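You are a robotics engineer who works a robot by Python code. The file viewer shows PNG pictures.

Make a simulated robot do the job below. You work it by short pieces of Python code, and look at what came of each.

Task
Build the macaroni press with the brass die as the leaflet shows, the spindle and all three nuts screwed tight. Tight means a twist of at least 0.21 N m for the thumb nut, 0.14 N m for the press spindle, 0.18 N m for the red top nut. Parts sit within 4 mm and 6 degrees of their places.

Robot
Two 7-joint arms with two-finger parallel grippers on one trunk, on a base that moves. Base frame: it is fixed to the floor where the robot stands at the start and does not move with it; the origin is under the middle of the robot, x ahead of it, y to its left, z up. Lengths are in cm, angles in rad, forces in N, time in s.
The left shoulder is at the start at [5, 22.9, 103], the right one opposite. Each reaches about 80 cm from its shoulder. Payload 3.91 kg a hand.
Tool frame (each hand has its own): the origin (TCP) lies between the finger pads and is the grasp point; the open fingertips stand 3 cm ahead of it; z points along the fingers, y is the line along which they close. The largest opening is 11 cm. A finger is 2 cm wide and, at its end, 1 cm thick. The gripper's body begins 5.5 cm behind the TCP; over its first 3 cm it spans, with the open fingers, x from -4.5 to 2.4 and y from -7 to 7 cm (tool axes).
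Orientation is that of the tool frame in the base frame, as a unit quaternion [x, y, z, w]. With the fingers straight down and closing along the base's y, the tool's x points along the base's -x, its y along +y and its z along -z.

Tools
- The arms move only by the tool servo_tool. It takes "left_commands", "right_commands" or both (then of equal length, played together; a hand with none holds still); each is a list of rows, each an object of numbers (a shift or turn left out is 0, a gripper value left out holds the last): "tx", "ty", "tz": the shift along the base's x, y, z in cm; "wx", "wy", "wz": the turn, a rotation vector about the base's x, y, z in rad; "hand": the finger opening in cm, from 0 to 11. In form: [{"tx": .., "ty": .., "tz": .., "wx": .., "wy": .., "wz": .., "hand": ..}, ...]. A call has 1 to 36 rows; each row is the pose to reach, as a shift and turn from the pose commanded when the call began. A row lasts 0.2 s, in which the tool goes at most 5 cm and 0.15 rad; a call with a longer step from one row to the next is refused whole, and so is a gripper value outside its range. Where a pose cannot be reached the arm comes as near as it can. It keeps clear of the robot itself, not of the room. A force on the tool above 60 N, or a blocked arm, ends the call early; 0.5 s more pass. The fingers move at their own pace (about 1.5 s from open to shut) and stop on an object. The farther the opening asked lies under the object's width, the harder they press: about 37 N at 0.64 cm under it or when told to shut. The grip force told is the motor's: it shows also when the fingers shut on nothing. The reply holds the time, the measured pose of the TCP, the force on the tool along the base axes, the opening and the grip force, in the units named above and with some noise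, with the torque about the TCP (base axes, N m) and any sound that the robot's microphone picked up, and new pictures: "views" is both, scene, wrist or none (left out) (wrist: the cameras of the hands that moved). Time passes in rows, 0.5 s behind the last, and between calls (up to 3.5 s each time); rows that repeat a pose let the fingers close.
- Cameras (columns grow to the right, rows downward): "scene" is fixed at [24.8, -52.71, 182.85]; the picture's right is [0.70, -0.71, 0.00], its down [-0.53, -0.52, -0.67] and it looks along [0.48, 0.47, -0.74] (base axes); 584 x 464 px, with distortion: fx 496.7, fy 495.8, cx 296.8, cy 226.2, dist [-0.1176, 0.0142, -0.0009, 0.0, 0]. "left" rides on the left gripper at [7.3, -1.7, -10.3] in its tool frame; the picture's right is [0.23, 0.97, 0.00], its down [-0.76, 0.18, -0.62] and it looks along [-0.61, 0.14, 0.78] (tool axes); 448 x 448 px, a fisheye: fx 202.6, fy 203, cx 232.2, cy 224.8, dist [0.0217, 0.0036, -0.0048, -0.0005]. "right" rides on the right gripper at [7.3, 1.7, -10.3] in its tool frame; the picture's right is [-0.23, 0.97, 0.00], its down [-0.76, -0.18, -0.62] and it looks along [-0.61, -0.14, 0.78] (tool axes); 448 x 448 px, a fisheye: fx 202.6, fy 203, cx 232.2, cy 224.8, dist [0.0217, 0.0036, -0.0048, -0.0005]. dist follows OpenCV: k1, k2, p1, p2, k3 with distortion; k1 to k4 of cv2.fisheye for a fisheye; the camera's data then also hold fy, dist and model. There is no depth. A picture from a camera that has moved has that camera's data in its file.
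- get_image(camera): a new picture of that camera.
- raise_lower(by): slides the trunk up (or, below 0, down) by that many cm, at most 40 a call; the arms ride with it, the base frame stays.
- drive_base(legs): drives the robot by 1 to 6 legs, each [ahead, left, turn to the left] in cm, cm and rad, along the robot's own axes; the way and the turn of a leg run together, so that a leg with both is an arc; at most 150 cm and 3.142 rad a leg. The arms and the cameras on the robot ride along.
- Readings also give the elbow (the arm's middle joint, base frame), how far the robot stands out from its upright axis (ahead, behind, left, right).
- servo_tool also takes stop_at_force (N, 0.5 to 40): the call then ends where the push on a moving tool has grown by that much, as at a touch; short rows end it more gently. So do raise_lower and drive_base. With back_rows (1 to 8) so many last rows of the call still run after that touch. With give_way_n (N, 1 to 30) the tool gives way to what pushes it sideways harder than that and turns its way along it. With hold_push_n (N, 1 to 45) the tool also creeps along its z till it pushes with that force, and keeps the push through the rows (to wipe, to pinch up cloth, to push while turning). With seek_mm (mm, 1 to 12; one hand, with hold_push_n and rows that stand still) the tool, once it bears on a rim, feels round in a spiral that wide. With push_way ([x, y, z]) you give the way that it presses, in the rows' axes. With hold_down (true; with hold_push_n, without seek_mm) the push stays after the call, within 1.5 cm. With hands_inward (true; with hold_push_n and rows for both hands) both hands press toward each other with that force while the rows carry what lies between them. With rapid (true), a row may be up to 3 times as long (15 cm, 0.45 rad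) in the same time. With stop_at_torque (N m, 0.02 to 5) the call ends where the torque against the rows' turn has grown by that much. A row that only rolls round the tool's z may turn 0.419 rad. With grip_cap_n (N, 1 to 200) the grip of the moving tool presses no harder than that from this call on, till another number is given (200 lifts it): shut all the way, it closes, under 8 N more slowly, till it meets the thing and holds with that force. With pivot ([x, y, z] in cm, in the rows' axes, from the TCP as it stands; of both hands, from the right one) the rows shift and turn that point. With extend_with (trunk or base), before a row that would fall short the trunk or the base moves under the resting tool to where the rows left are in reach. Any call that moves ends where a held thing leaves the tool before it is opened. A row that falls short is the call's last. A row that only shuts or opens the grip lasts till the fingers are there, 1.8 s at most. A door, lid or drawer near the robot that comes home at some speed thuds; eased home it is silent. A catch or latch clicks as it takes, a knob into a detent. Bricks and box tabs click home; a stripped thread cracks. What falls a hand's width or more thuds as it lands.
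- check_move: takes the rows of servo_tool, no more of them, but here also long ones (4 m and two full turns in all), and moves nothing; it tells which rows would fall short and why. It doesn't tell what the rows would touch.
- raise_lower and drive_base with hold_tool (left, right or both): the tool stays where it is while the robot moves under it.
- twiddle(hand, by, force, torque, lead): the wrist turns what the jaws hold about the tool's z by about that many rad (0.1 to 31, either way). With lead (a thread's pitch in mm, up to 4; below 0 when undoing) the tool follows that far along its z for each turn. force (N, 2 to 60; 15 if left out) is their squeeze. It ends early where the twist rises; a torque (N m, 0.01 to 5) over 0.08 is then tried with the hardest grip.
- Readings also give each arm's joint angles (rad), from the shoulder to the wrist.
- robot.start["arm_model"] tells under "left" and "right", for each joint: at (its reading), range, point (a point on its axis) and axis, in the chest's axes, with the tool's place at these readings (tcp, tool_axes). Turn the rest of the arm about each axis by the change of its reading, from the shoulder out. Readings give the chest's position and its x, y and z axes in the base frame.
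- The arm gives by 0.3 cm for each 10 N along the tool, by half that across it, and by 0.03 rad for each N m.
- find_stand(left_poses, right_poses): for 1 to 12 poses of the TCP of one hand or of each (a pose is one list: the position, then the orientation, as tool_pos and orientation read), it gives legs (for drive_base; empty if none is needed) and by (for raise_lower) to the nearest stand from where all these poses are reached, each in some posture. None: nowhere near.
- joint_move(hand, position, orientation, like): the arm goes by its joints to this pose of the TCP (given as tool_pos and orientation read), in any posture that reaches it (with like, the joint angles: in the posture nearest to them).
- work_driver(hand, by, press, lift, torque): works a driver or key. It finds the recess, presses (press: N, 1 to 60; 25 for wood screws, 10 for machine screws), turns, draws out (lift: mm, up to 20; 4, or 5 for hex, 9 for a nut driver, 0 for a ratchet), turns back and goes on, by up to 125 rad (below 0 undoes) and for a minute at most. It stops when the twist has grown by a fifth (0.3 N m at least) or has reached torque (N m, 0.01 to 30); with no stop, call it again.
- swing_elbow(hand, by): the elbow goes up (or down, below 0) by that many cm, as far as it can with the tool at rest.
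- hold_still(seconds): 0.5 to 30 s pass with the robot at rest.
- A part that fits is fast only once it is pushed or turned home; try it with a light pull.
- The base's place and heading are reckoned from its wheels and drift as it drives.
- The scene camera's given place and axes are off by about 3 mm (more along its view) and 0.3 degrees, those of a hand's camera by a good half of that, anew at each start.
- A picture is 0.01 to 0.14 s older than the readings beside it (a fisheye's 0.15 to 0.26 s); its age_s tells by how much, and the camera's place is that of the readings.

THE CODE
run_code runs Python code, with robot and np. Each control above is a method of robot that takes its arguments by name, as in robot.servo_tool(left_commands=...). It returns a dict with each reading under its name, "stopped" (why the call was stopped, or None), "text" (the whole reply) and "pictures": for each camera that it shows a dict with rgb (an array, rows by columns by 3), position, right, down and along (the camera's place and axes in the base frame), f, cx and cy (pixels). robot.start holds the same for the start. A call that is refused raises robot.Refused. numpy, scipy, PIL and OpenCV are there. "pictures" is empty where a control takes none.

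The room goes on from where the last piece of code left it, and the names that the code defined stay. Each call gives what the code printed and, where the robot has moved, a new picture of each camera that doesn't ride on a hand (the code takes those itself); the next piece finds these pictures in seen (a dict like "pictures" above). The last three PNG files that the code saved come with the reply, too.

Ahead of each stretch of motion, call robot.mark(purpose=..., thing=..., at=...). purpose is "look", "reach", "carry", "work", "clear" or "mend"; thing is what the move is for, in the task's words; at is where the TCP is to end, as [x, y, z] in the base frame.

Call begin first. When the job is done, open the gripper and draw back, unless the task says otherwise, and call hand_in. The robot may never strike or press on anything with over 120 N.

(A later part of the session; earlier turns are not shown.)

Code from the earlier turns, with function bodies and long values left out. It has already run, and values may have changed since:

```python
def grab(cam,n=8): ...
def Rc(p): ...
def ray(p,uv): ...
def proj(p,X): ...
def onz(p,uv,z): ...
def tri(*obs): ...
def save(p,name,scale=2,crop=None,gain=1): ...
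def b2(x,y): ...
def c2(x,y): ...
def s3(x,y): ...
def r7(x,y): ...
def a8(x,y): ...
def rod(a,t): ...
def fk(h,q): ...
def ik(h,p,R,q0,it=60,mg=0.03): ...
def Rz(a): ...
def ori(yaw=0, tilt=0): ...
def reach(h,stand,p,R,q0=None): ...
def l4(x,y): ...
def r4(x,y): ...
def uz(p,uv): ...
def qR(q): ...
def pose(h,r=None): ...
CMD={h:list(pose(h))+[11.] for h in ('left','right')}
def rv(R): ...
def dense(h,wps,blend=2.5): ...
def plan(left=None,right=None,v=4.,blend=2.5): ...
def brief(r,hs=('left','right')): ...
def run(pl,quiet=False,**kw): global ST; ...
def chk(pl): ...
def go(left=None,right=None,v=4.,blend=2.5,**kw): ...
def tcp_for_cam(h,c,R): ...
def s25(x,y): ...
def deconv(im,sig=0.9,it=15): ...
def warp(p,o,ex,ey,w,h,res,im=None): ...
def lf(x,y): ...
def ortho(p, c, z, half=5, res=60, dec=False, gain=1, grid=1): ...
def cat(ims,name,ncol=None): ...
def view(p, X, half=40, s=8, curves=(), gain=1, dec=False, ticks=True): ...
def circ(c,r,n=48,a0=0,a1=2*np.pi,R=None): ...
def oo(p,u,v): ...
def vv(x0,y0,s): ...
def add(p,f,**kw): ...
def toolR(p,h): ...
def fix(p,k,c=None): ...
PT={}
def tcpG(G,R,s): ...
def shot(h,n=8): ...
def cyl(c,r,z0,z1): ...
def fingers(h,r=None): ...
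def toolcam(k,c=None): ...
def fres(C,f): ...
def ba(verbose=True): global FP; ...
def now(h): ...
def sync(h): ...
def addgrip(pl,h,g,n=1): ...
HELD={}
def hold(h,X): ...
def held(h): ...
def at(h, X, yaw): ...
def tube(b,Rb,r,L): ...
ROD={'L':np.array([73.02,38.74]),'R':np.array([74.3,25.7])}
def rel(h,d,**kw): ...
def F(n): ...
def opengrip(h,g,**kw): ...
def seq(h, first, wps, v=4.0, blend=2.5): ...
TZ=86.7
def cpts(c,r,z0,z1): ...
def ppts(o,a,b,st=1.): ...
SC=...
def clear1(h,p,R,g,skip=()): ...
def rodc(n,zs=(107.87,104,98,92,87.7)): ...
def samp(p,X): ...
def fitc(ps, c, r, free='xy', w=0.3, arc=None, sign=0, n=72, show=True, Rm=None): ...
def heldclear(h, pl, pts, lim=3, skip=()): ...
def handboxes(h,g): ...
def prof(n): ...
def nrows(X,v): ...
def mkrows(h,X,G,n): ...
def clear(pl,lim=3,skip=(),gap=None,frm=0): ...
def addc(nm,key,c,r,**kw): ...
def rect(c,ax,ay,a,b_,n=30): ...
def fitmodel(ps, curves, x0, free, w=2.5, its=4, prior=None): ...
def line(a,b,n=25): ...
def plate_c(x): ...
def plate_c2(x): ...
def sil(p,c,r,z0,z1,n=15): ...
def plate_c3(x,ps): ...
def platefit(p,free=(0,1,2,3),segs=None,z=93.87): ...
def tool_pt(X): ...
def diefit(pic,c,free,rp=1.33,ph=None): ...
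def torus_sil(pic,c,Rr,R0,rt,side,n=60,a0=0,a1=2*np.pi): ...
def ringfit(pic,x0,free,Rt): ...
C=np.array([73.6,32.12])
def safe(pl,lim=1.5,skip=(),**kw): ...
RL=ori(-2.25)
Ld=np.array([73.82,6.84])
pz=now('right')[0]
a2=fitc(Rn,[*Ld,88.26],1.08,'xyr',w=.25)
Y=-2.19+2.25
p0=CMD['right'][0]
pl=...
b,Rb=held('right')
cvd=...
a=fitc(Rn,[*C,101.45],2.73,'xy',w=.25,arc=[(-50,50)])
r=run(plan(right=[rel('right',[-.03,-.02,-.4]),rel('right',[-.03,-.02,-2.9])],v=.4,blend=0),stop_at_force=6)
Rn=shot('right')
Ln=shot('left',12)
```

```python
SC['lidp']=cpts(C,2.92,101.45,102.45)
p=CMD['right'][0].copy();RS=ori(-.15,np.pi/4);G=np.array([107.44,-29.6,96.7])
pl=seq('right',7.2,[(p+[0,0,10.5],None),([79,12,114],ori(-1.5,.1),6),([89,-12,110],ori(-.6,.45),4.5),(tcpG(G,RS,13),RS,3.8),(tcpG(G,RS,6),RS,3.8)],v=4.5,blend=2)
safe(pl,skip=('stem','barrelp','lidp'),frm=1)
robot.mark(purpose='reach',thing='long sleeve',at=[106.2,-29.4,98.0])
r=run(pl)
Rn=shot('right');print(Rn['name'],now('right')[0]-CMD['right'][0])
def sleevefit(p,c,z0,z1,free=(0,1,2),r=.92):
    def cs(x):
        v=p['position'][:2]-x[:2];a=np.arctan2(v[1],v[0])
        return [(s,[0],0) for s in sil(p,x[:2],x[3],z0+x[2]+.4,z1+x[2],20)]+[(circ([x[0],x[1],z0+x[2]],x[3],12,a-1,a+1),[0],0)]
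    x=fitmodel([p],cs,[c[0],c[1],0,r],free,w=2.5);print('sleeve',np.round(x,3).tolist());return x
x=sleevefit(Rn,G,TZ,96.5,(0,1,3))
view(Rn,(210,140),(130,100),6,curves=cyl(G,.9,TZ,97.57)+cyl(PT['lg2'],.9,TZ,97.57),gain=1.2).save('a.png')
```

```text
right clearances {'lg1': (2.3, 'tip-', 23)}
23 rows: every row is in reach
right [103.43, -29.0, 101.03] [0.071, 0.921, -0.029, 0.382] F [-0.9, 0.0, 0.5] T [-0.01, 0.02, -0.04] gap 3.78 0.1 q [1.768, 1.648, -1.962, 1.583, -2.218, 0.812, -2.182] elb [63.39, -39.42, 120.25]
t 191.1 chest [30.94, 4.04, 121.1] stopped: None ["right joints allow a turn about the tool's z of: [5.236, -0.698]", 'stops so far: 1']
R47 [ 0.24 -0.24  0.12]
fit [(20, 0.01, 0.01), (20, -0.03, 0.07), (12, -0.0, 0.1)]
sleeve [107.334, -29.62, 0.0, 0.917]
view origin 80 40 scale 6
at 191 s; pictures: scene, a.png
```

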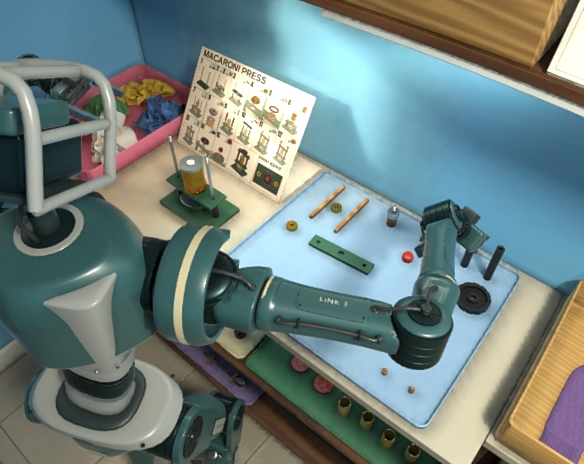

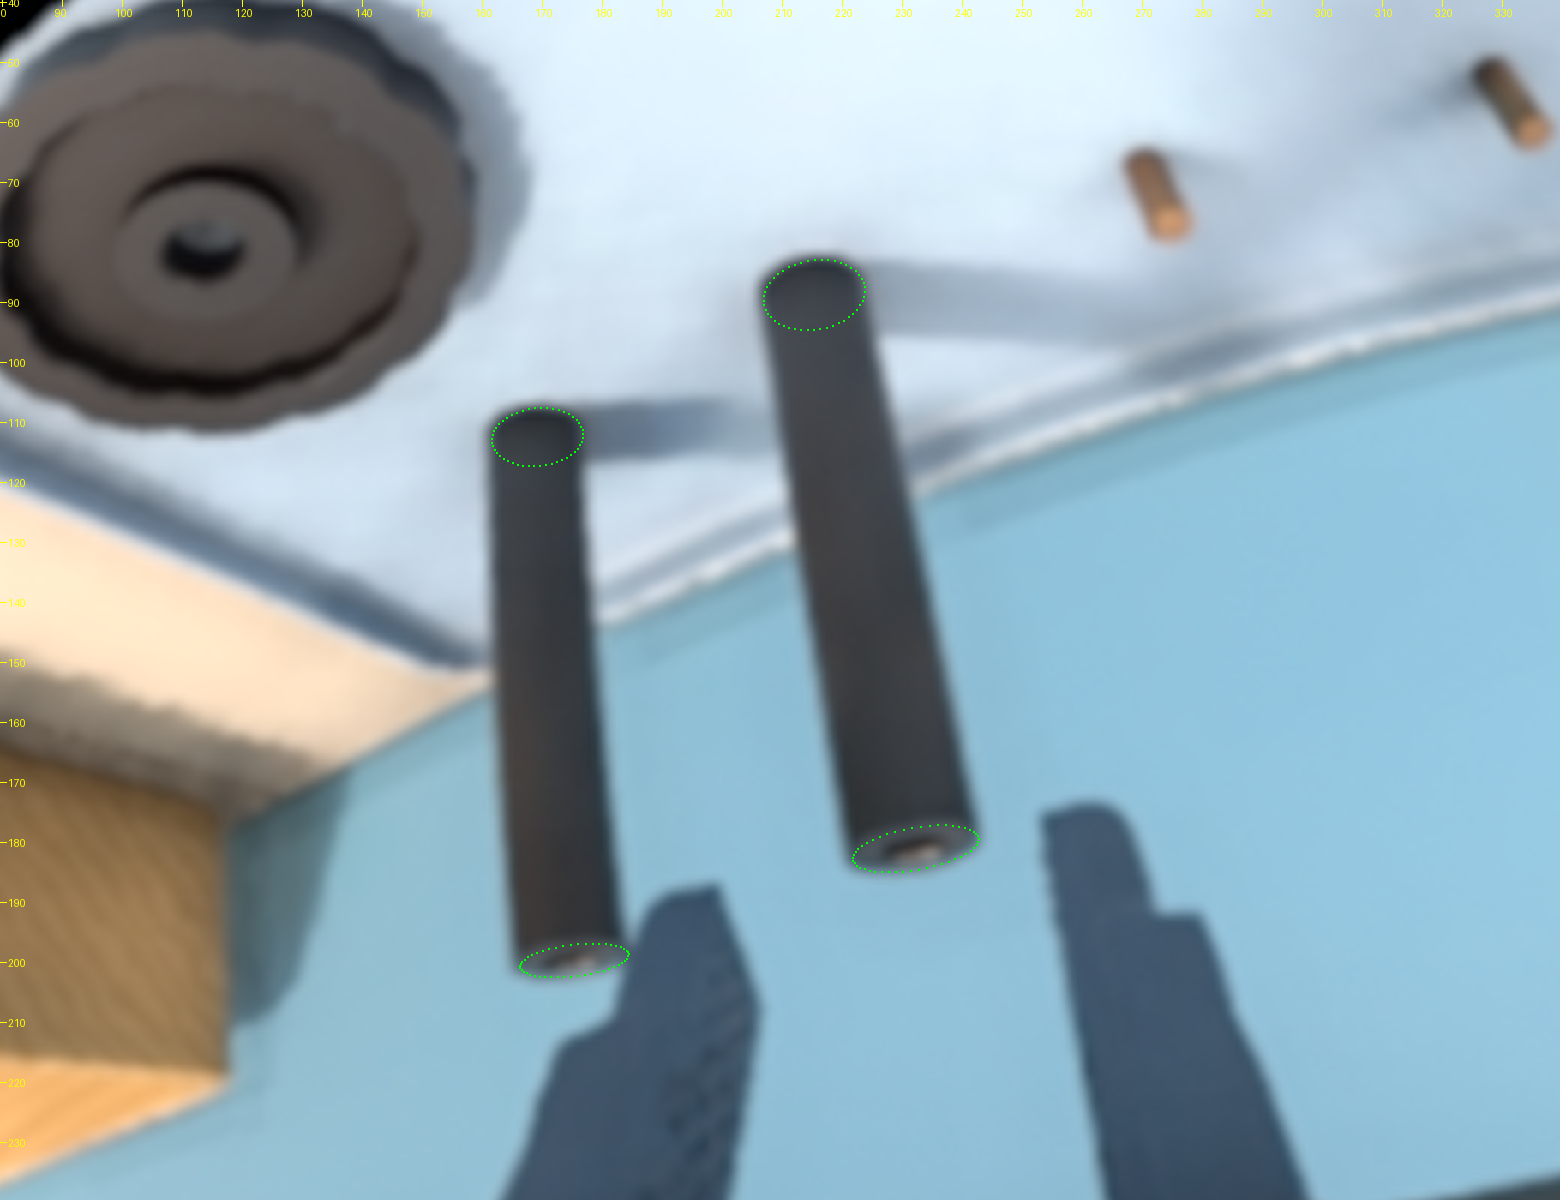

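```python
sync('right');G=np.array([107.37,-29.62,96.6])
r=run(addgrip(plan(right=[(tcpG(G,RS,1.8),RS,3.2)],v=2),'right',0),grip_cap_n=32)
assert 1.6<r['right_finger_gap']<2
Rn=shot('right',6);print(now('right')[0]-CMD['right'][0]);x=sleevefit(Rn,G,TZ,94,(0,1,3))
hold('right',[*x[:2],TZ]);del SC['lg1'];print(HELD['right'][0])
p0=CMD['right'][0];Y=.57+.15
pl=plan(right=[(p0+[0,0,7],None),at('right',[95,-12,101],.25),at('right',[84,10,110],.5),at('right',[76,30,112],Y-.05),at('right',[*ROD['L'],109.0],Y)],blend=2)
safe(pl,gap=1.9,frm=1);heldclear('right',pl,cpts([0,0],.9,0,10.9))
robot.mark(purpose='carry',thing='long sleeve',at=[71.9,38.0,105.1])
r=run(pl)
Rn=shot('right');Ln=shot('left',16);print(Rn['name'],Ln['name'],now('right')[0]-CMD['right'][0])
b,Rb=held('right');print(b,np.degrees(rv(Rb)))
cv=tube(b,Rb,.92,10.87)+[circ(b+Rb[:,2]*3,.92)]+rodc('L',(107.85,106,103))
cat([view(Rn,b,(25,45),14,cv,gain=1.2),view(Ln,b,(18,24),26,cv,gain=1.2)],'a.png')
```

```text
right [106.02, -29.3, 97.78] [0.067, 0.922, -0.028, 0.38] F [0.5, 1.1, 0.0] T [0.02, -0.01, 0.02] gap 1.88 28.9 q [1.689, 1.539, -2.014, 1.422, -2.185, 0.668, -2.154] elb [66.15, -37.51, 120.32]
t 193.4 chest [30.94, 4.04, 121.1] stopped: None ["right joints allow a turn about the tool's z of: [5.061, -0.873]", 'stops so far: 1']
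[-0.07 -0.07 -0.09]
fit [(20, 0.01, 0.2), (20, 0.02, 0.26), (12, 0.05, 0.11)]
sleeve [107.439, -29.653, 0.0, 0.929]
[6.84 0.02 8.83]
right clearances {}
24 rows: every row is in reach
held clearances {'table': (0.9, 1), 'rodL': (1.2, 24)}
right [71.59, 37.97, 119.91] [-0.261, 0.887, 0.108, 0.366] F [0.0, 0.5, -0.2] T [0.01, -0.02, 0.0] gap 1.88 29.5 q [1.977, 0.051, -1.639, 1.517, -1.941, 1.456, -1.653] elb [71.2, 2.67, 133.54]
t 198.6 chest [30.94, 4.03, 121.12] stopped: None ["right joints allow a turn about the tool's z of: [5.236, -1.396]", 'stops so far: 1']
R49 L33 [-0.24 -0.06  0.06]
[ 72.71  38.64 109.05] [-0.05  0.16 41.1 ]
view origin 186 50 scale 14
view origin 211 121 scale 26
at 199 s; pictures: scene, a.png
```

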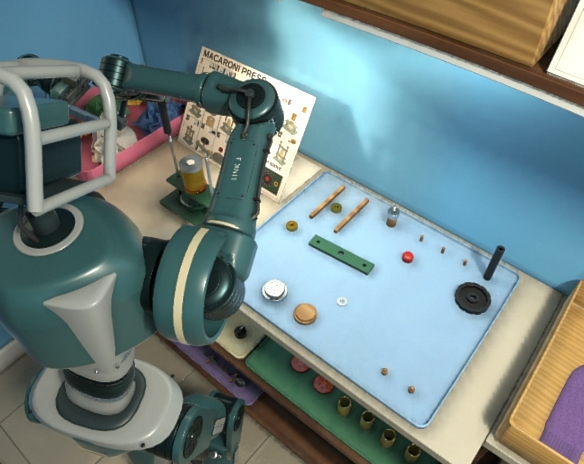

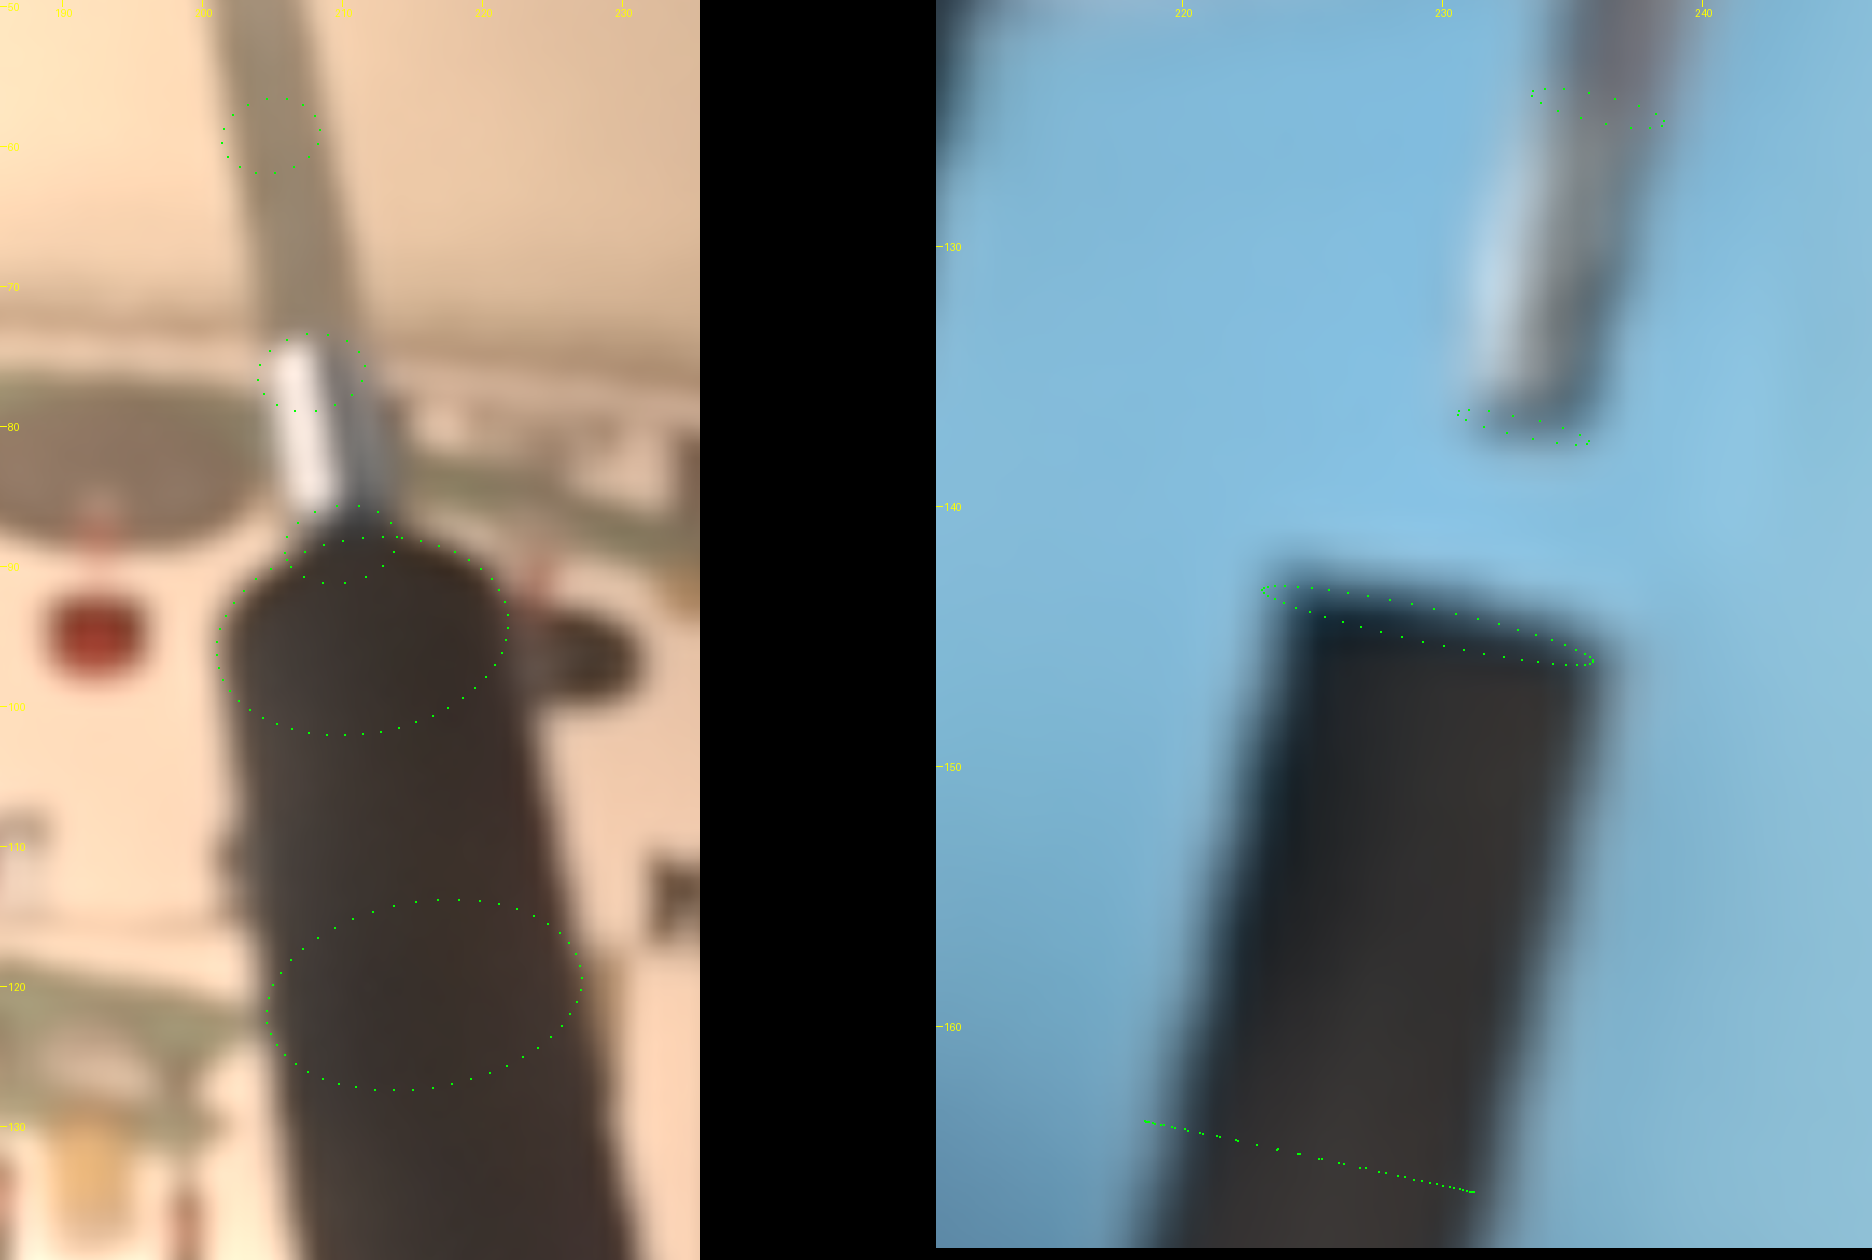

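```python
def lat(p,c,r,z0,z1,w=2.):
    v=np.array(c[:2])-p['position'][:2];v/=np.linalg.norm(v);t=np.array([-v[1],v[0]])
    x=fitmodel([p],lambda x:[(s,[0],0) for s in sil(p,np.array(c[:2])+x[0]*t,x[1],z0,z1,14)],[0,r],[0,1],w=w)
    return t,np.array(c[:2])@t+x[0],x[1]
def offset(pics,b,r,zb,rodxy,zr=(103.5,105.7),rr=.35):
    A=[];B_=[]
    for p,z in pics:
        t,u,r1=lat(p,b,r,*zb);t2,u2,r2=lat(p,rodxy,rr,*(z or zr))
        q=np.array(rodxy)+t2*(u2-np.array(rodxy)@t2);print(' r',round(r1,3),round(r2,3),'t',t,'d',round(q@t-u,3))
        A.append(t);B_.append(q@t-u)
    d=np.linalg.lstsq(np.array(A),np.array(B_),rcond=None)[0];print('move by',d);return d
d=offset([(Rn,(103.5,105.8)),(Ln,(105,107.5))],b,.92,(b[2]+.4,b[2]+2),ROD['L'])
```

```text
fit [(14, -0.01, 0.1), (14, 0.0, 0.09)]
fit [(14, -0.01, 0.01), (14, -0.0, 0.09)]
 r 0.916 0.364 t [-0.42  0.91] d 0.019
fit [(14, 0.0, 0.09), (14, -0.02, 0.09)]
fit [(14, 0.0, 0.09), (14, 0.21, 0.4)]
 r 0.888 0.268 t [0.83 0.56] d 0.23
move by [0.2  0.11]
at 199 s; pictures: none, as the robot has not moved
```

```python
d=np.array([.19,.11])
r=run(plan(right=[rel('right',[*d,-.6]),rel('right',[*d,-15.5])],v=.7,blend=0),stop_at_force=5)
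print(held('right')[0])
Ln=shot('left',8);view(Ln,(235,95),(60,70),7,gain=1.3).rotate(180).save('a.png')
```

```text
right [71.78, 38.18, 105.04] [-0.26, 0.887, 0.107, 0.365] F [-1.9, -2.5, 1.0] T [-0.05, -0.03, 0.01] gap 1.87 28.9 q [1.756, 0.024, -1.848, 1.583, -2.192, 1.325, -1.429] elb [72.51, 4.53, 126.29]
t 205.6 chest [30.91, 4.01, 121.12] stopped: stopped in row 25 (right hand): the force on the tool changed by as much as was asked; the commanded pose now lies on the row's line, as far along as the tool got ["right joints allow a turn about the tool's z of: [4.887, -1.745]", 'stops so far: 1', "stopped in row 25 (right hand): the force on the tool changed by as much as was asked; the commanded pose now lies on the row's line, as far along as the tool got"]
[73.07 38.84 94.12]
view origin 175 25 scale 7
at 206 s; pictures: scene, a.png
```

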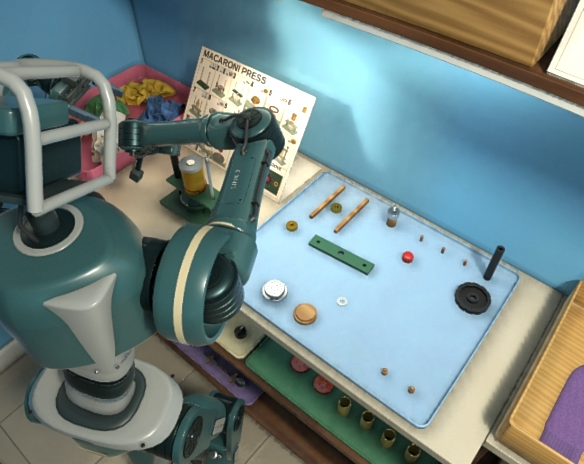

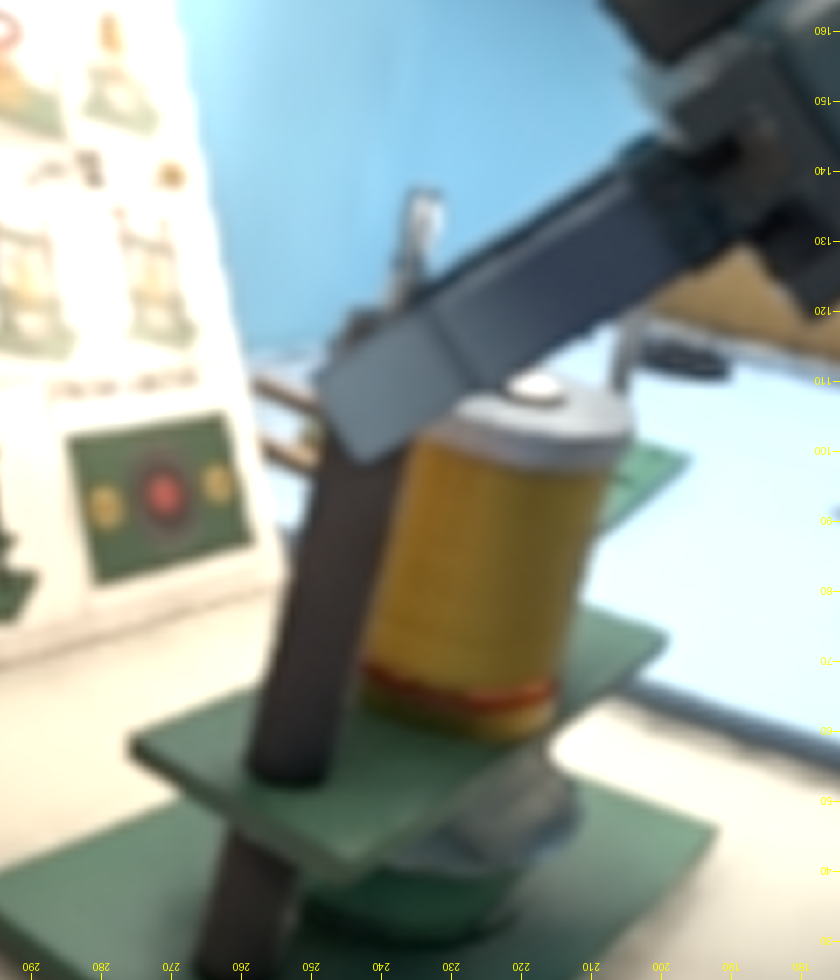

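```python
SC['lgL']=cpts(ROD['L'],.92,94,104.9)
p,R,_=CMD['right'];p=p.copy();RS=ori(-.3,np.pi/4);G=np.array([108.02,-35.76,96.6])
pl=seq('right',3.2,[(p-7*R[:,2],None),([68,31,116],ori(.5,np.pi/4)),([83,6,116],ori(.15,np.pi/4)),(tcpG(G,RS,14),RS,3.8),(tcpG(G,RS,6),RS,3.8)],v=4.5,blend=2)
safe(pl,skip=('lgL','rodL'),frm=0,lim=.9);clear(pl,3,frm=3)
robot.mark(purpose='reach',thing='second long sleeve',at=[106.8,-35.4,97.9])
r=run(pl)
Rn=shot('right');print(Rn['name'],now('right')[0]-CMD['right'][0])
x=sleevefit(Rn,G,TZ,96.5,(0,1,3))
assert np.linalg.norm(x[:2]-G[:2])<.4
sync('right');G[:2]=(x[:2]*2+G[:2])/3
r=run(addgrip(plan(right=[(tcpG(G,RS,1.8),RS,3.2)],v=2),'right',0),grip_cap_n=32)
assert 1.6<r['right_finger_gap']<2
Rn=shot('right',6);print(now('right')[0]-CMD['right'][0]);x=sleevefit(Rn,G,TZ,94,(0,1,3))
hold('right',[*x[:2],TZ]);del SC['lg2'];print(HELD['right'][0])
save(Rn,'a.png',2)
```

```text
right clearances {'lidp': (1.1, 'fin-', 1), 'barrelp': (2.0, 'tip-', 1), 'lg2': (2.2, 'tip-', 24), 'stem': (2.3, 'fin-', 1)}
24 rows: every row is in reach
right clearances {'lg2': (2.2, 'tip-', 24), 'rodL': (2.4, 'tip+', 4)}
right [103.89, -34.47, 100.74] [0.135, 0.913, -0.055, 0.382] F [-0.2, -0.5, 0.6] T [-0.01, 0.01, -0.02] gap 3.76 0.2 q [1.899, 1.67, -2.086, 1.48, -2.232, 0.82, -2.155] elb [62.85, -39.65, 119.85]
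t 211.1 chest [31.0, 4.08, 121.11] stopped: None ["right joints allow a turn about the tool's z of: [5.236, -0.873]", 'stops so far: 1']
R50 [-0.05 -0.13 -0.07]
fit [(20, -0.0, 0.05), (20, -0.0, 0.1), (12, -0.01, 0.1)]
sleeve [107.966, -35.714, 0.0, 0.917]
right [106.84, -35.11, 97.92] [0.139, 0.914, -0.058, 0.376] F [-0.4, 0.1, 0.4] T [0.01, 0.01, 0.01] gap 1.87 28.8 q [1.813, 1.531, -2.157, 1.283, -2.14, 0.674, -2.135] elb [66.35, -37.12, 120.9]
t 213.1 chest [31.01, 4.08, 121.11] stopped: None ["right joints allow a turn about the tool's z of: [5.061, -0.873]", 'stops so far: 1']
[0.27 0.07 0.14]
fit [(20, 0.05, 0.21), (20, 0.03, 0.19), (12, -0.01, 0.09)]
sleeve [108.213, -35.705, 0.0, 0.932]
[ 7.08 -0.04  8.9 ]
at 213 s; pictures: scene, a.png
```

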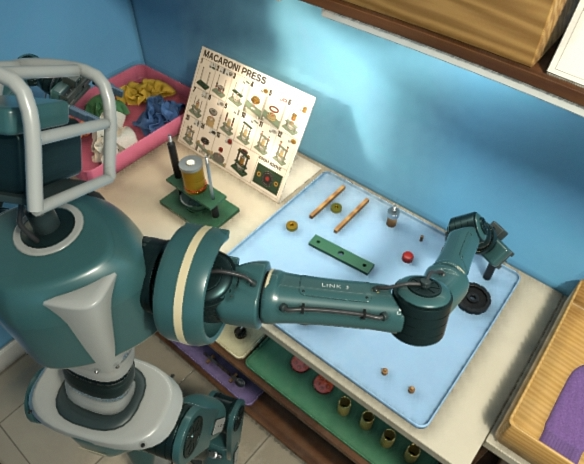

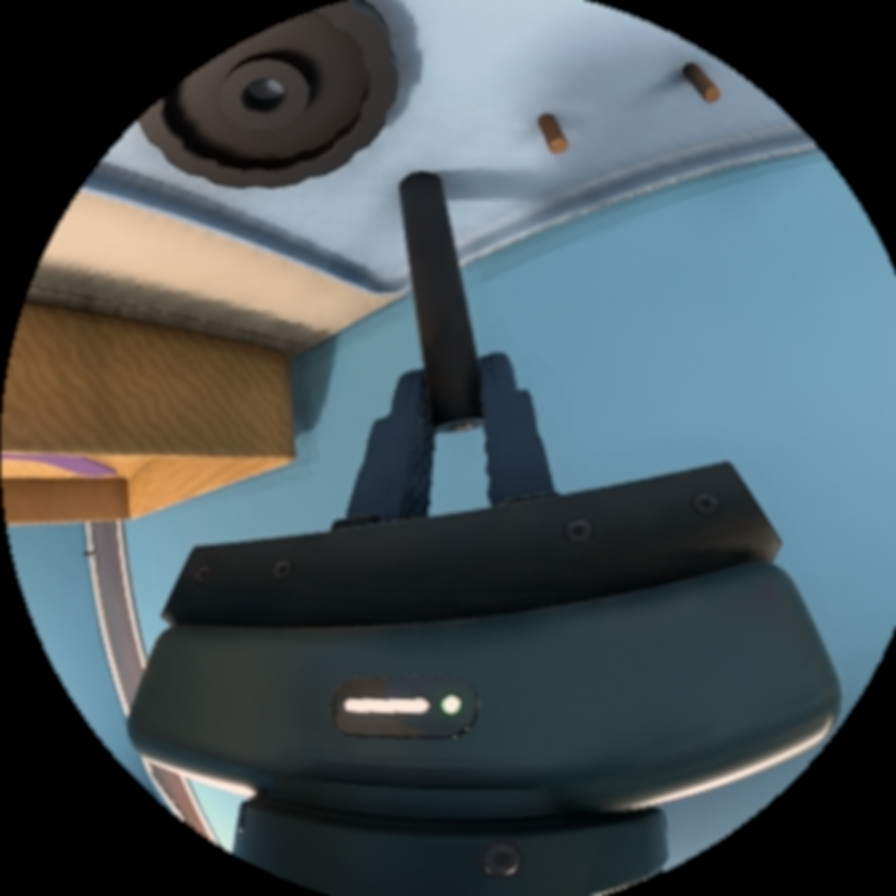

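```python
p0=CMD['right'][0];Y=.5+.3
pl=plan(right=[(p0+[0,0,7],None),at('right',[95,-16,101],.3),at('right',[84,4,109],.6),at('right',[76,21,111.5],Y-.03),at('right',[*ROD['R'],109.0],Y)],blend=2)
safe(pl,gap=1.9,frm=1);heldclear('right',pl,cpts([0,0],.9,0,10.9))
robot.mark(purpose='carry',thing='second long sleeve',at=[73.1,25.0,105.1])
r=run(pl)
Rn=shot('right');Ln=shot('left',16);print(Rn['name'],Ln['name'],now('right')[0]-CMD['right'][0])
b,Rb=held('right');print(b,np.degrees(rv(Rb)))
cv=tube(b,Rb,.92,10.87)+[circ(b+Rb[:,2]*3,.92)]+rodc('R',(107.85,106,103))
cat([view(Rn,b,(25,45),14,cv,gain=1.2),view(Ln,b,(18,24),26,cv,gain=1.2)],'a.png')
d=offset([(Rn,(103.5,105.8)),(Ln,(104,106))],b,.92,(b[2]+.4,b[2]+2),ROD['R'])
```

```text
right clearances {}
22 rows: every row is in reach
held clearances {'table': (0.7, 1), 'wheel': (3.0, 1), 'rodR': (1.2, 22)}
right [73.15, 25.1, 120.38] [-0.229, 0.896, 0.093, 0.369] F [-0.4, -0.6, -0.1] T [0.02, -0.01, -0.03] gap 1.87 28.7 q [2.091, 0.412, -1.679, 1.983, -1.874, 1.517, -1.503] elb [74.27, -8.41, 135.62]
t 218.0 chest [31.01, 4.09, 121.11] stopped: None ["right joints allow a turn about the tool's z of: [4.712, -1.571]", 'stops so far: 1']
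R52 L35 [ 0.08 -0.14  0.02]
[ 74.29  25.47 109.02] [-0.02 -0.07 46.04]
view origin 185 48 scale 14
view origin 180 121 scale 26
fit [(14, -0.01, 0.27), (14, -0.01, 0.09)]
fit [(14, -0.01, 0.05), (14, 0.02, 0.06)]
 r 0.903 0.357 t [-0.35  0.94] d 0.063
fit [(14, 0.01, 0.08), (14, 0.01, 0.1)]
fit [(14, 0.03, 0.14), (14, -0.02, 0.5)]
 r 0.848 0.355 t [0.9  0.43] d 0.181
move by [0.14 0.12]
at 218 s; pictures: scene, a.png
```

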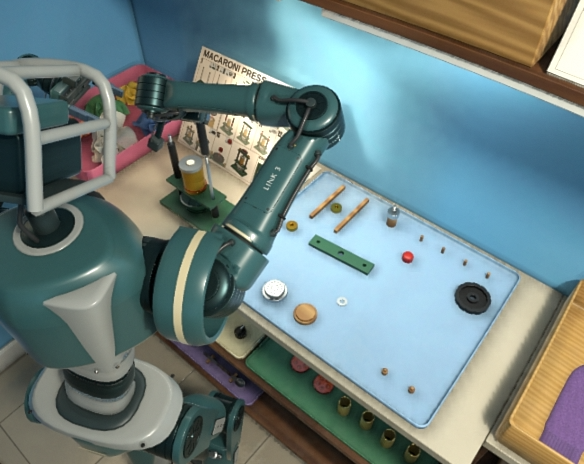

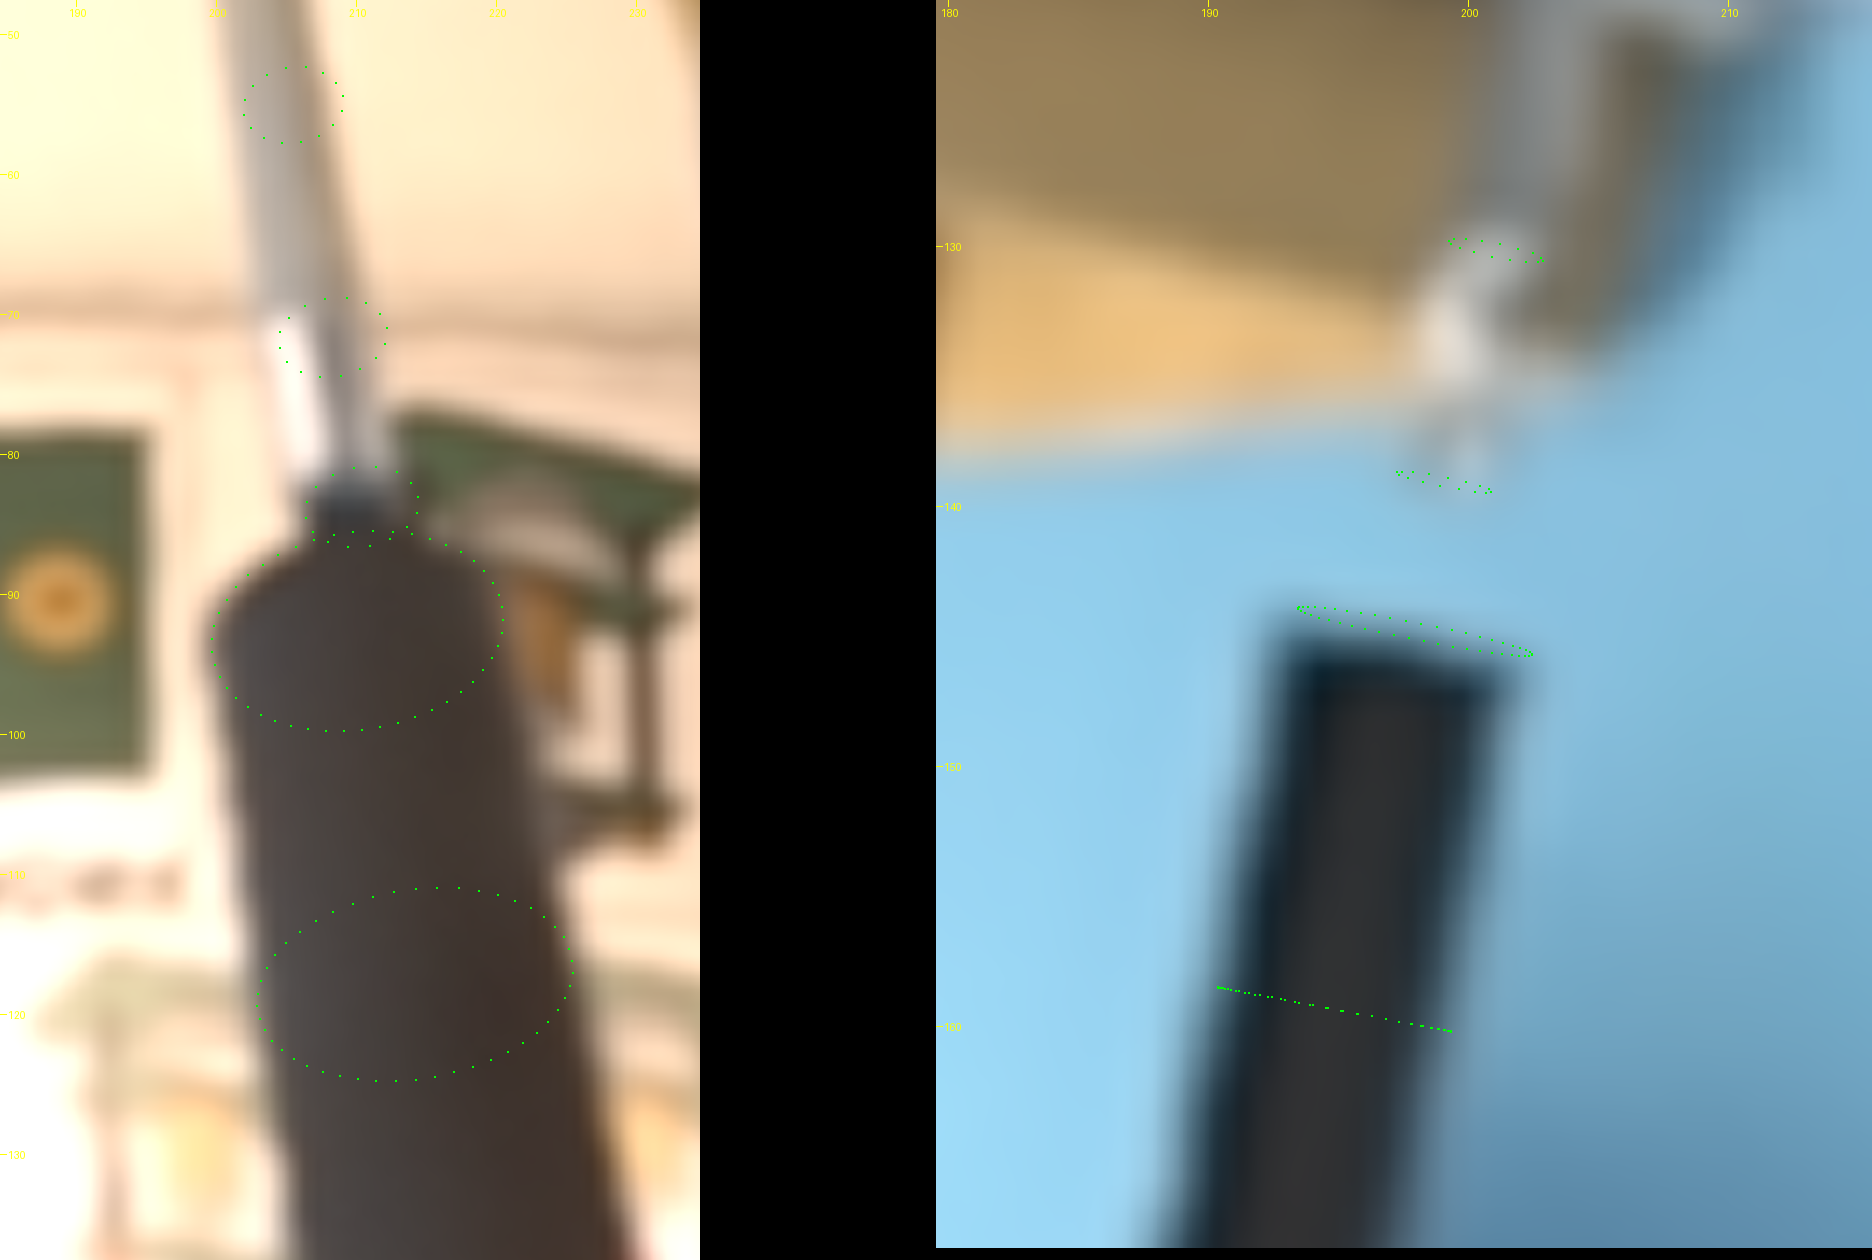

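```python
print(CMD['right'][0], held('right')[0])
dx,dy=.10,.10
r=run(plan(right=[rel('right',[dx,dy,-.6]),rel('right',[dx,dy,-15.5])],v=.7,blend=0),stop_at_force=5)
print(held('right')[0])
```

```text
[ 73.08  25.05 120.31] [ 74.29  25.47 109.02]
right [73.08, 25.27, 119.0] [-0.229, 0.896, 0.093, 0.369] F [-1.1, -0.1, -0.3] T [-0.02, 0.04, 0.01] gap 1.87 28.6 q [2.068, 0.408, -1.696, 1.993, -1.904, 1.506, -1.484] elb [74.88, -7.89, 134.88]
t 219.5 chest [31.01, 4.08, 121.11] stopped: stopped in row 4 (right hand): the force on the tool changed by as much as was asked; the commanded pose now lies on the row's line, as far along as the tool got ["right joints allow a turn about the tool's z of: [4.712, -1.571]", 'stops so far: 1', "stopped in row 4 (right hand): the force on the tool changed by as much as was asked; the commanded pose now lies on the row's line, as far along as the tool got"]
[ 74.39  25.77 107.88]
at 220 s; pictures: scene
```

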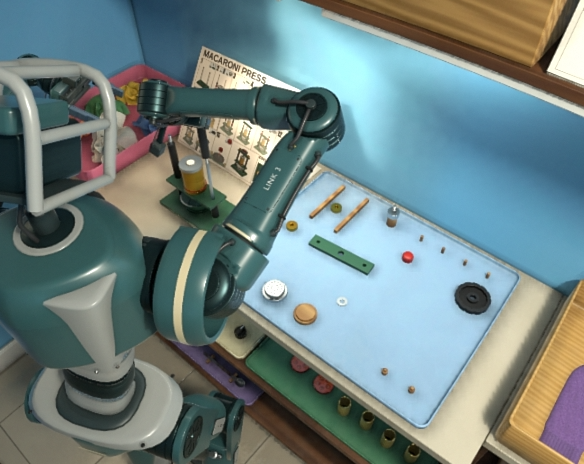

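```python
pr=shot('right',4); pl_=shot('left',4)
X=np.array([74.2,25.6,107.8])
a=view(pr,X,40,8); b=view(pl_,X,25,12).rotate(180)
cat([a,b]).save('a.png')
print(now('right'))
```

```text
view origin 169 51 scale 8
view origin 174 114 scale 12
Traceback (most recent call last):
  File "code97", line 4, in <module>
    cat([a,b]).save('a.png')
    ~~~^^^^^^^
TypeError: cat() missing 1 required positional argument: 'name'
at 220 s; pictures: none, as the robot has not moved
```

```python
import inspect
cat([a,b],'a.png')
```

```text
at 220 s; pictures: a.png
```

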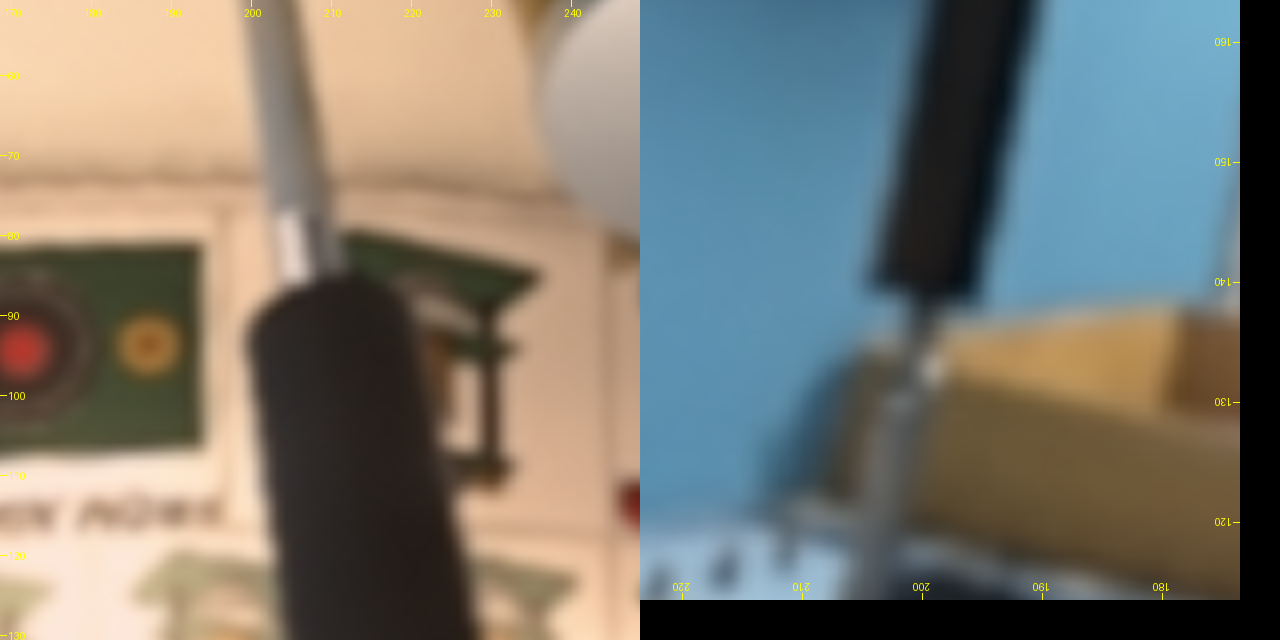

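```python
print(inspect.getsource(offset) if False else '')
b0=held('right')[0]
print(b0)
try:
    print(offset([pr,pl_],b0[:2],.92,(108.4,111),ROD['R']))
except Exception as e:
    import traceback; traceback.print_exc()
print('right cam right',pr['right'],pr['position'],'left cam right',pl_['right'],pl_['position'])
import dis
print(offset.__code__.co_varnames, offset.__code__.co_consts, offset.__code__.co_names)
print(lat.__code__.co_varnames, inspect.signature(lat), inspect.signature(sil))
```

```text
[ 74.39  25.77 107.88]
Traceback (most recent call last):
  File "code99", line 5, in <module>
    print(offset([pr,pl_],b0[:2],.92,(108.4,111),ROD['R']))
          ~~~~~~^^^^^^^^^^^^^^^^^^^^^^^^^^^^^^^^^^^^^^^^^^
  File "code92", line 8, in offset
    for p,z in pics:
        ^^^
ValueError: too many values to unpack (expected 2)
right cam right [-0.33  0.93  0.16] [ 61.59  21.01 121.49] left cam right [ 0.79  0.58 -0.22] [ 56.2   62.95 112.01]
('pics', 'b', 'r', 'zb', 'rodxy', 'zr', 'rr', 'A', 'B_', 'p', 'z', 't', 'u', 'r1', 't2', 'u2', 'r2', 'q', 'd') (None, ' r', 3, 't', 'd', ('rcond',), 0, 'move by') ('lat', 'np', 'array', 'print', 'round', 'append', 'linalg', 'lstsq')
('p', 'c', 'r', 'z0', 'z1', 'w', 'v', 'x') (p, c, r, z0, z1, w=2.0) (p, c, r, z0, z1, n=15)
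at 220 s; pictures: none, as the robot has not moved
```

```python
for args in ([(pr,(108.3,111)),(pl_,(108.3,111))],):
    try:
        print(offset(args,b0[:2],.92,108.3,ROD['R']))
    except Exception as e:
        import traceback; traceback.print_exc()
for p in (pr,pl_):
    print('sleeve',lat(p,b0[:2],.92,108.4,110.5))
    print('rod',lat(p,ROD['R'],.35,103.5,105.7))
    print('tip',lat(p,ROD['R'],.32,106.2,107.2))
```

```text
Traceback (most recent call last):
  File "code100", line 3, in <module>
    print(offset(args,b0[:2],.92,108.3,ROD['R']))
          ~~~~~~^^^^^^^^^^^^^^^^^^^^^^^^^^^^^^^^
  File "code92", line 9, in offset
    t,u,r1=lat(p,b,r,*zb);t2,u2,r2=lat(p,rodxy,rr,*(z or zr))
           ~~~^^^^^^^^^^^
TypeError: Value after * must be an iterable, not float
fit [(14, -0.03, 0.33), (14, 0.01, 0.08)]
sleeve (array([-0.35,  0.94]), np.float64(-1.78096609908877), np.float64(0.90422387485413))
fit [(14, -0.01, 0.08), (14, 0.0, 0.09)]
rod (array([-0.34,  0.94]), np.float64(-1.3435202681847302), np.float64(0.36224415713530095))
fit [(14, -0.02, 0.09), (14, 0.0, 0.09)]
tip (array([-0.34,  0.94]), np.float64(-1.16707234404597), np.float64(0.2063270247184215))
fit [(14, 0.01, 0.1), (14, 0.03, 0.07)]
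sleeve (array([0.9 , 0.44]), np.float64(78.0716762927207), np.float64(0.8351509135207323))
fit [(14, 0.08, 0.19), (14, 0.02, 0.16)]
rod (array([0.9 , 0.43]), np.float64(78.474721847717), np.float64(-0.0009721748128478326))
fit [(14, 0.05, 0.22), (14, 0.06, 0.26)]
tip (array([0.9 , 0.43]), np.float64(77.83179031870046), np.float64(0.0013053978730946055))
at 220 s; pictures: none, as the robot has not moved
```

```python
print(offset([(pr,None),(pl_,(101,104))],b0[:2],.92,(108.4,110.5),ROD['R']))
def side(p,c,r,z0,z1):
    t=np.cross([0,0,1],np.r_[c,0]-np.r_[p['position'][:2],0])[:2]; t/=np.linalg.norm(t)
    zs=np.linspace(z0,z1,12)
    return [np.c_[np.tile(np.array(c)+s*r*t,(12,1)),zs] for s in (-1,1)]
cv=lambda p: side(p,ROD['R'],.37,100,106)+side(p,ROD['R'],.32,106,107.85)+side(p,ROD['R'],.92,107.9,111)
a=view(pr,X,30,10,curves=cv(pr)); b=view(pl_,X,25,12,curves=cv(pl_)).rotate(180)
cat([a,b],'a.png')
```

```text
fit [(14, -0.03, 0.33), (14, 0.01, 0.08)]
fit [(14, -0.01, 0.08), (14, 0.0, 0.09)]
 r 0.904 0.362 t [-0.35  0.94] d -0.082
fit [(14, 0.01, 0.1), (14, 0.03, 0.07)]
fit [(14, 0.02, 0.23), (14, -0.07, 0.52)]
 r 0.835 0.359 t [0.9  0.44] d -0.193
move by [-0.15 -0.14]
[-0.15 -0.14]
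view origin 179 61 scale 10
view origin 174 114 scale 12
at 220 s; pictures: a.png
```

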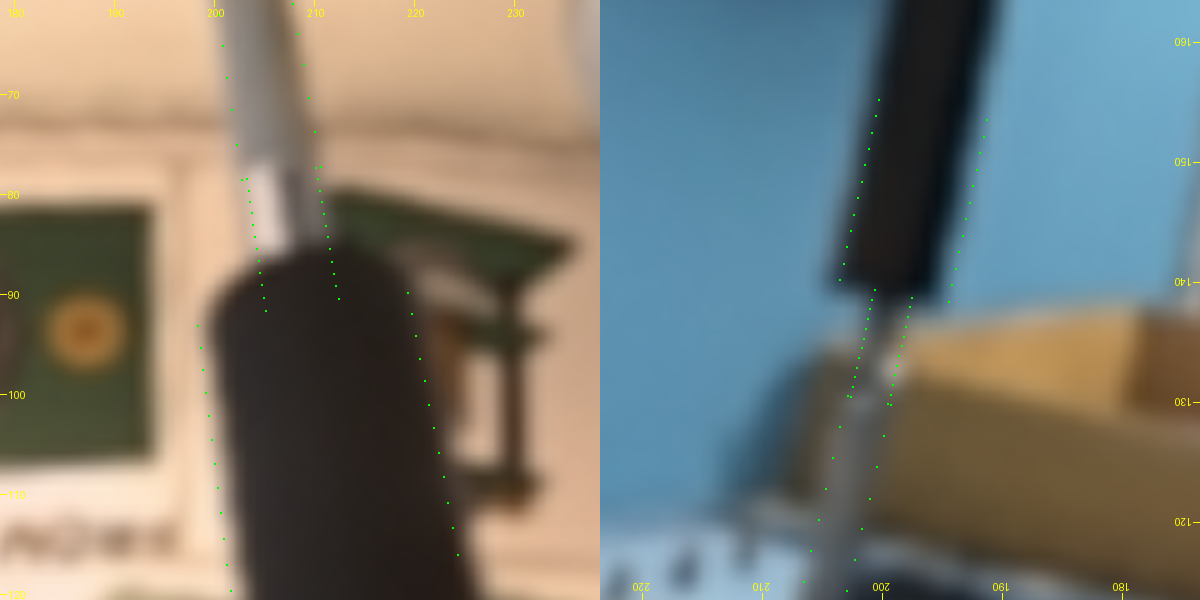

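```python
dx,dy=-.14,-.13
r=run(plan(right=[rel('right',[dx,dy,.12]),rel('right',[dx,dy,-.6]),rel('right',[dx,dy,-14.4])],v=.7,blend=0),stop_at_force=5)
print(held('right')[0])
```

```text
right [73.11, 25.24, 105.2] [-0.23, 0.897, 0.093, 0.367] F [0.1, -0.3, 0.7] T [0.02, -0.06, 0.01] gap 1.87 28.1 q [1.829, 0.365, -1.904, 2.066, -2.241, 1.433, -1.257] elb [76.74, -5.23, 128.07]
t 226.2 chest [31.0, 4.07, 121.1] stopped: stopped in row 24 (right hand): the force on the tool changed by as much as was asked; the commanded pose now lies on the row's line, as far along as the tool got ["right joints allow a turn about the tool's z of: [4.887, -2.269]", 'stops so far: 1', "stopped in row 24 (right hand): the force on the tool changed by as much as was asked; the commanded pose now lies on the row's line, as far along as the tool got"]
[74.24 25.55 94.1 ]
at 226 s; pictures: scene
```

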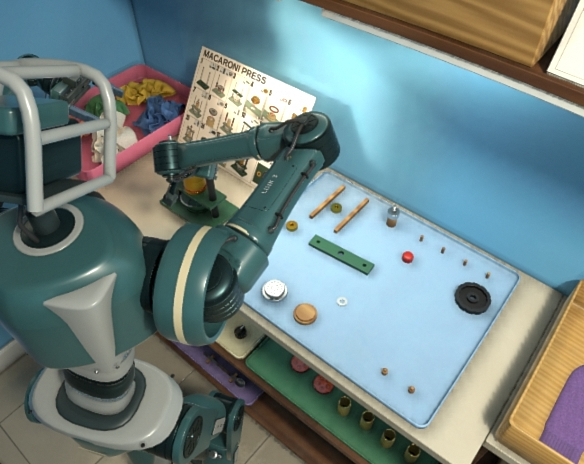

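```python
pl_=shot('left',4)
a=view(pl_,[73.6,32,99],60,6).rotate(180); a.save('a.png')
SC['lgR']=cpts(ROD['R'],.92,94,104.9)
P,R,g=CMD['right']
back=P-7*R[:,2] if isinstance(R,np.ndarray) else P-7*R.as_matrix()[:,2]
print(type(R),back)
Rb=ori(-1.383,0)
wps=[(back,None,None),(np.array([76,8,108.]),ori(-.5,.3),5),(np.array([88.08,-6.0,95.5]),Rb,6)]
pl=seq('right',3.4,wps,v=4)
print(len(pl['right_commands']))
safe(pl,skip=('lgR','rodR'))
```

```text
view origin 164 31 scale 6
<class 'numpy.ndarray'> [ 68.8   22.89 110.19]
21
right clearances {'lidp': (0.8, 'tip+', 1), 'barrelp': (1.5, 'tip+', 1), 'stem': (2.5, 'tip+', 1)}
21 rows: every row is in reach
Traceback (most recent call last):
  File "code103", line 11, in <module>
    safe(pl,skip=('lgR','rodR'))
    ~~~~^^^^^^^^^^^^^^^^^^^^^^^^
  File "code86", line 4, in safe
    assert m>=lim and r['text'].startswith('every row')
           ^^^^^^^^^^^^^^^^^^^^^^^^^^^^^^^^^^^^^^^^^^^^
AssertionError
at 226 s; pictures: scene, a.png
```

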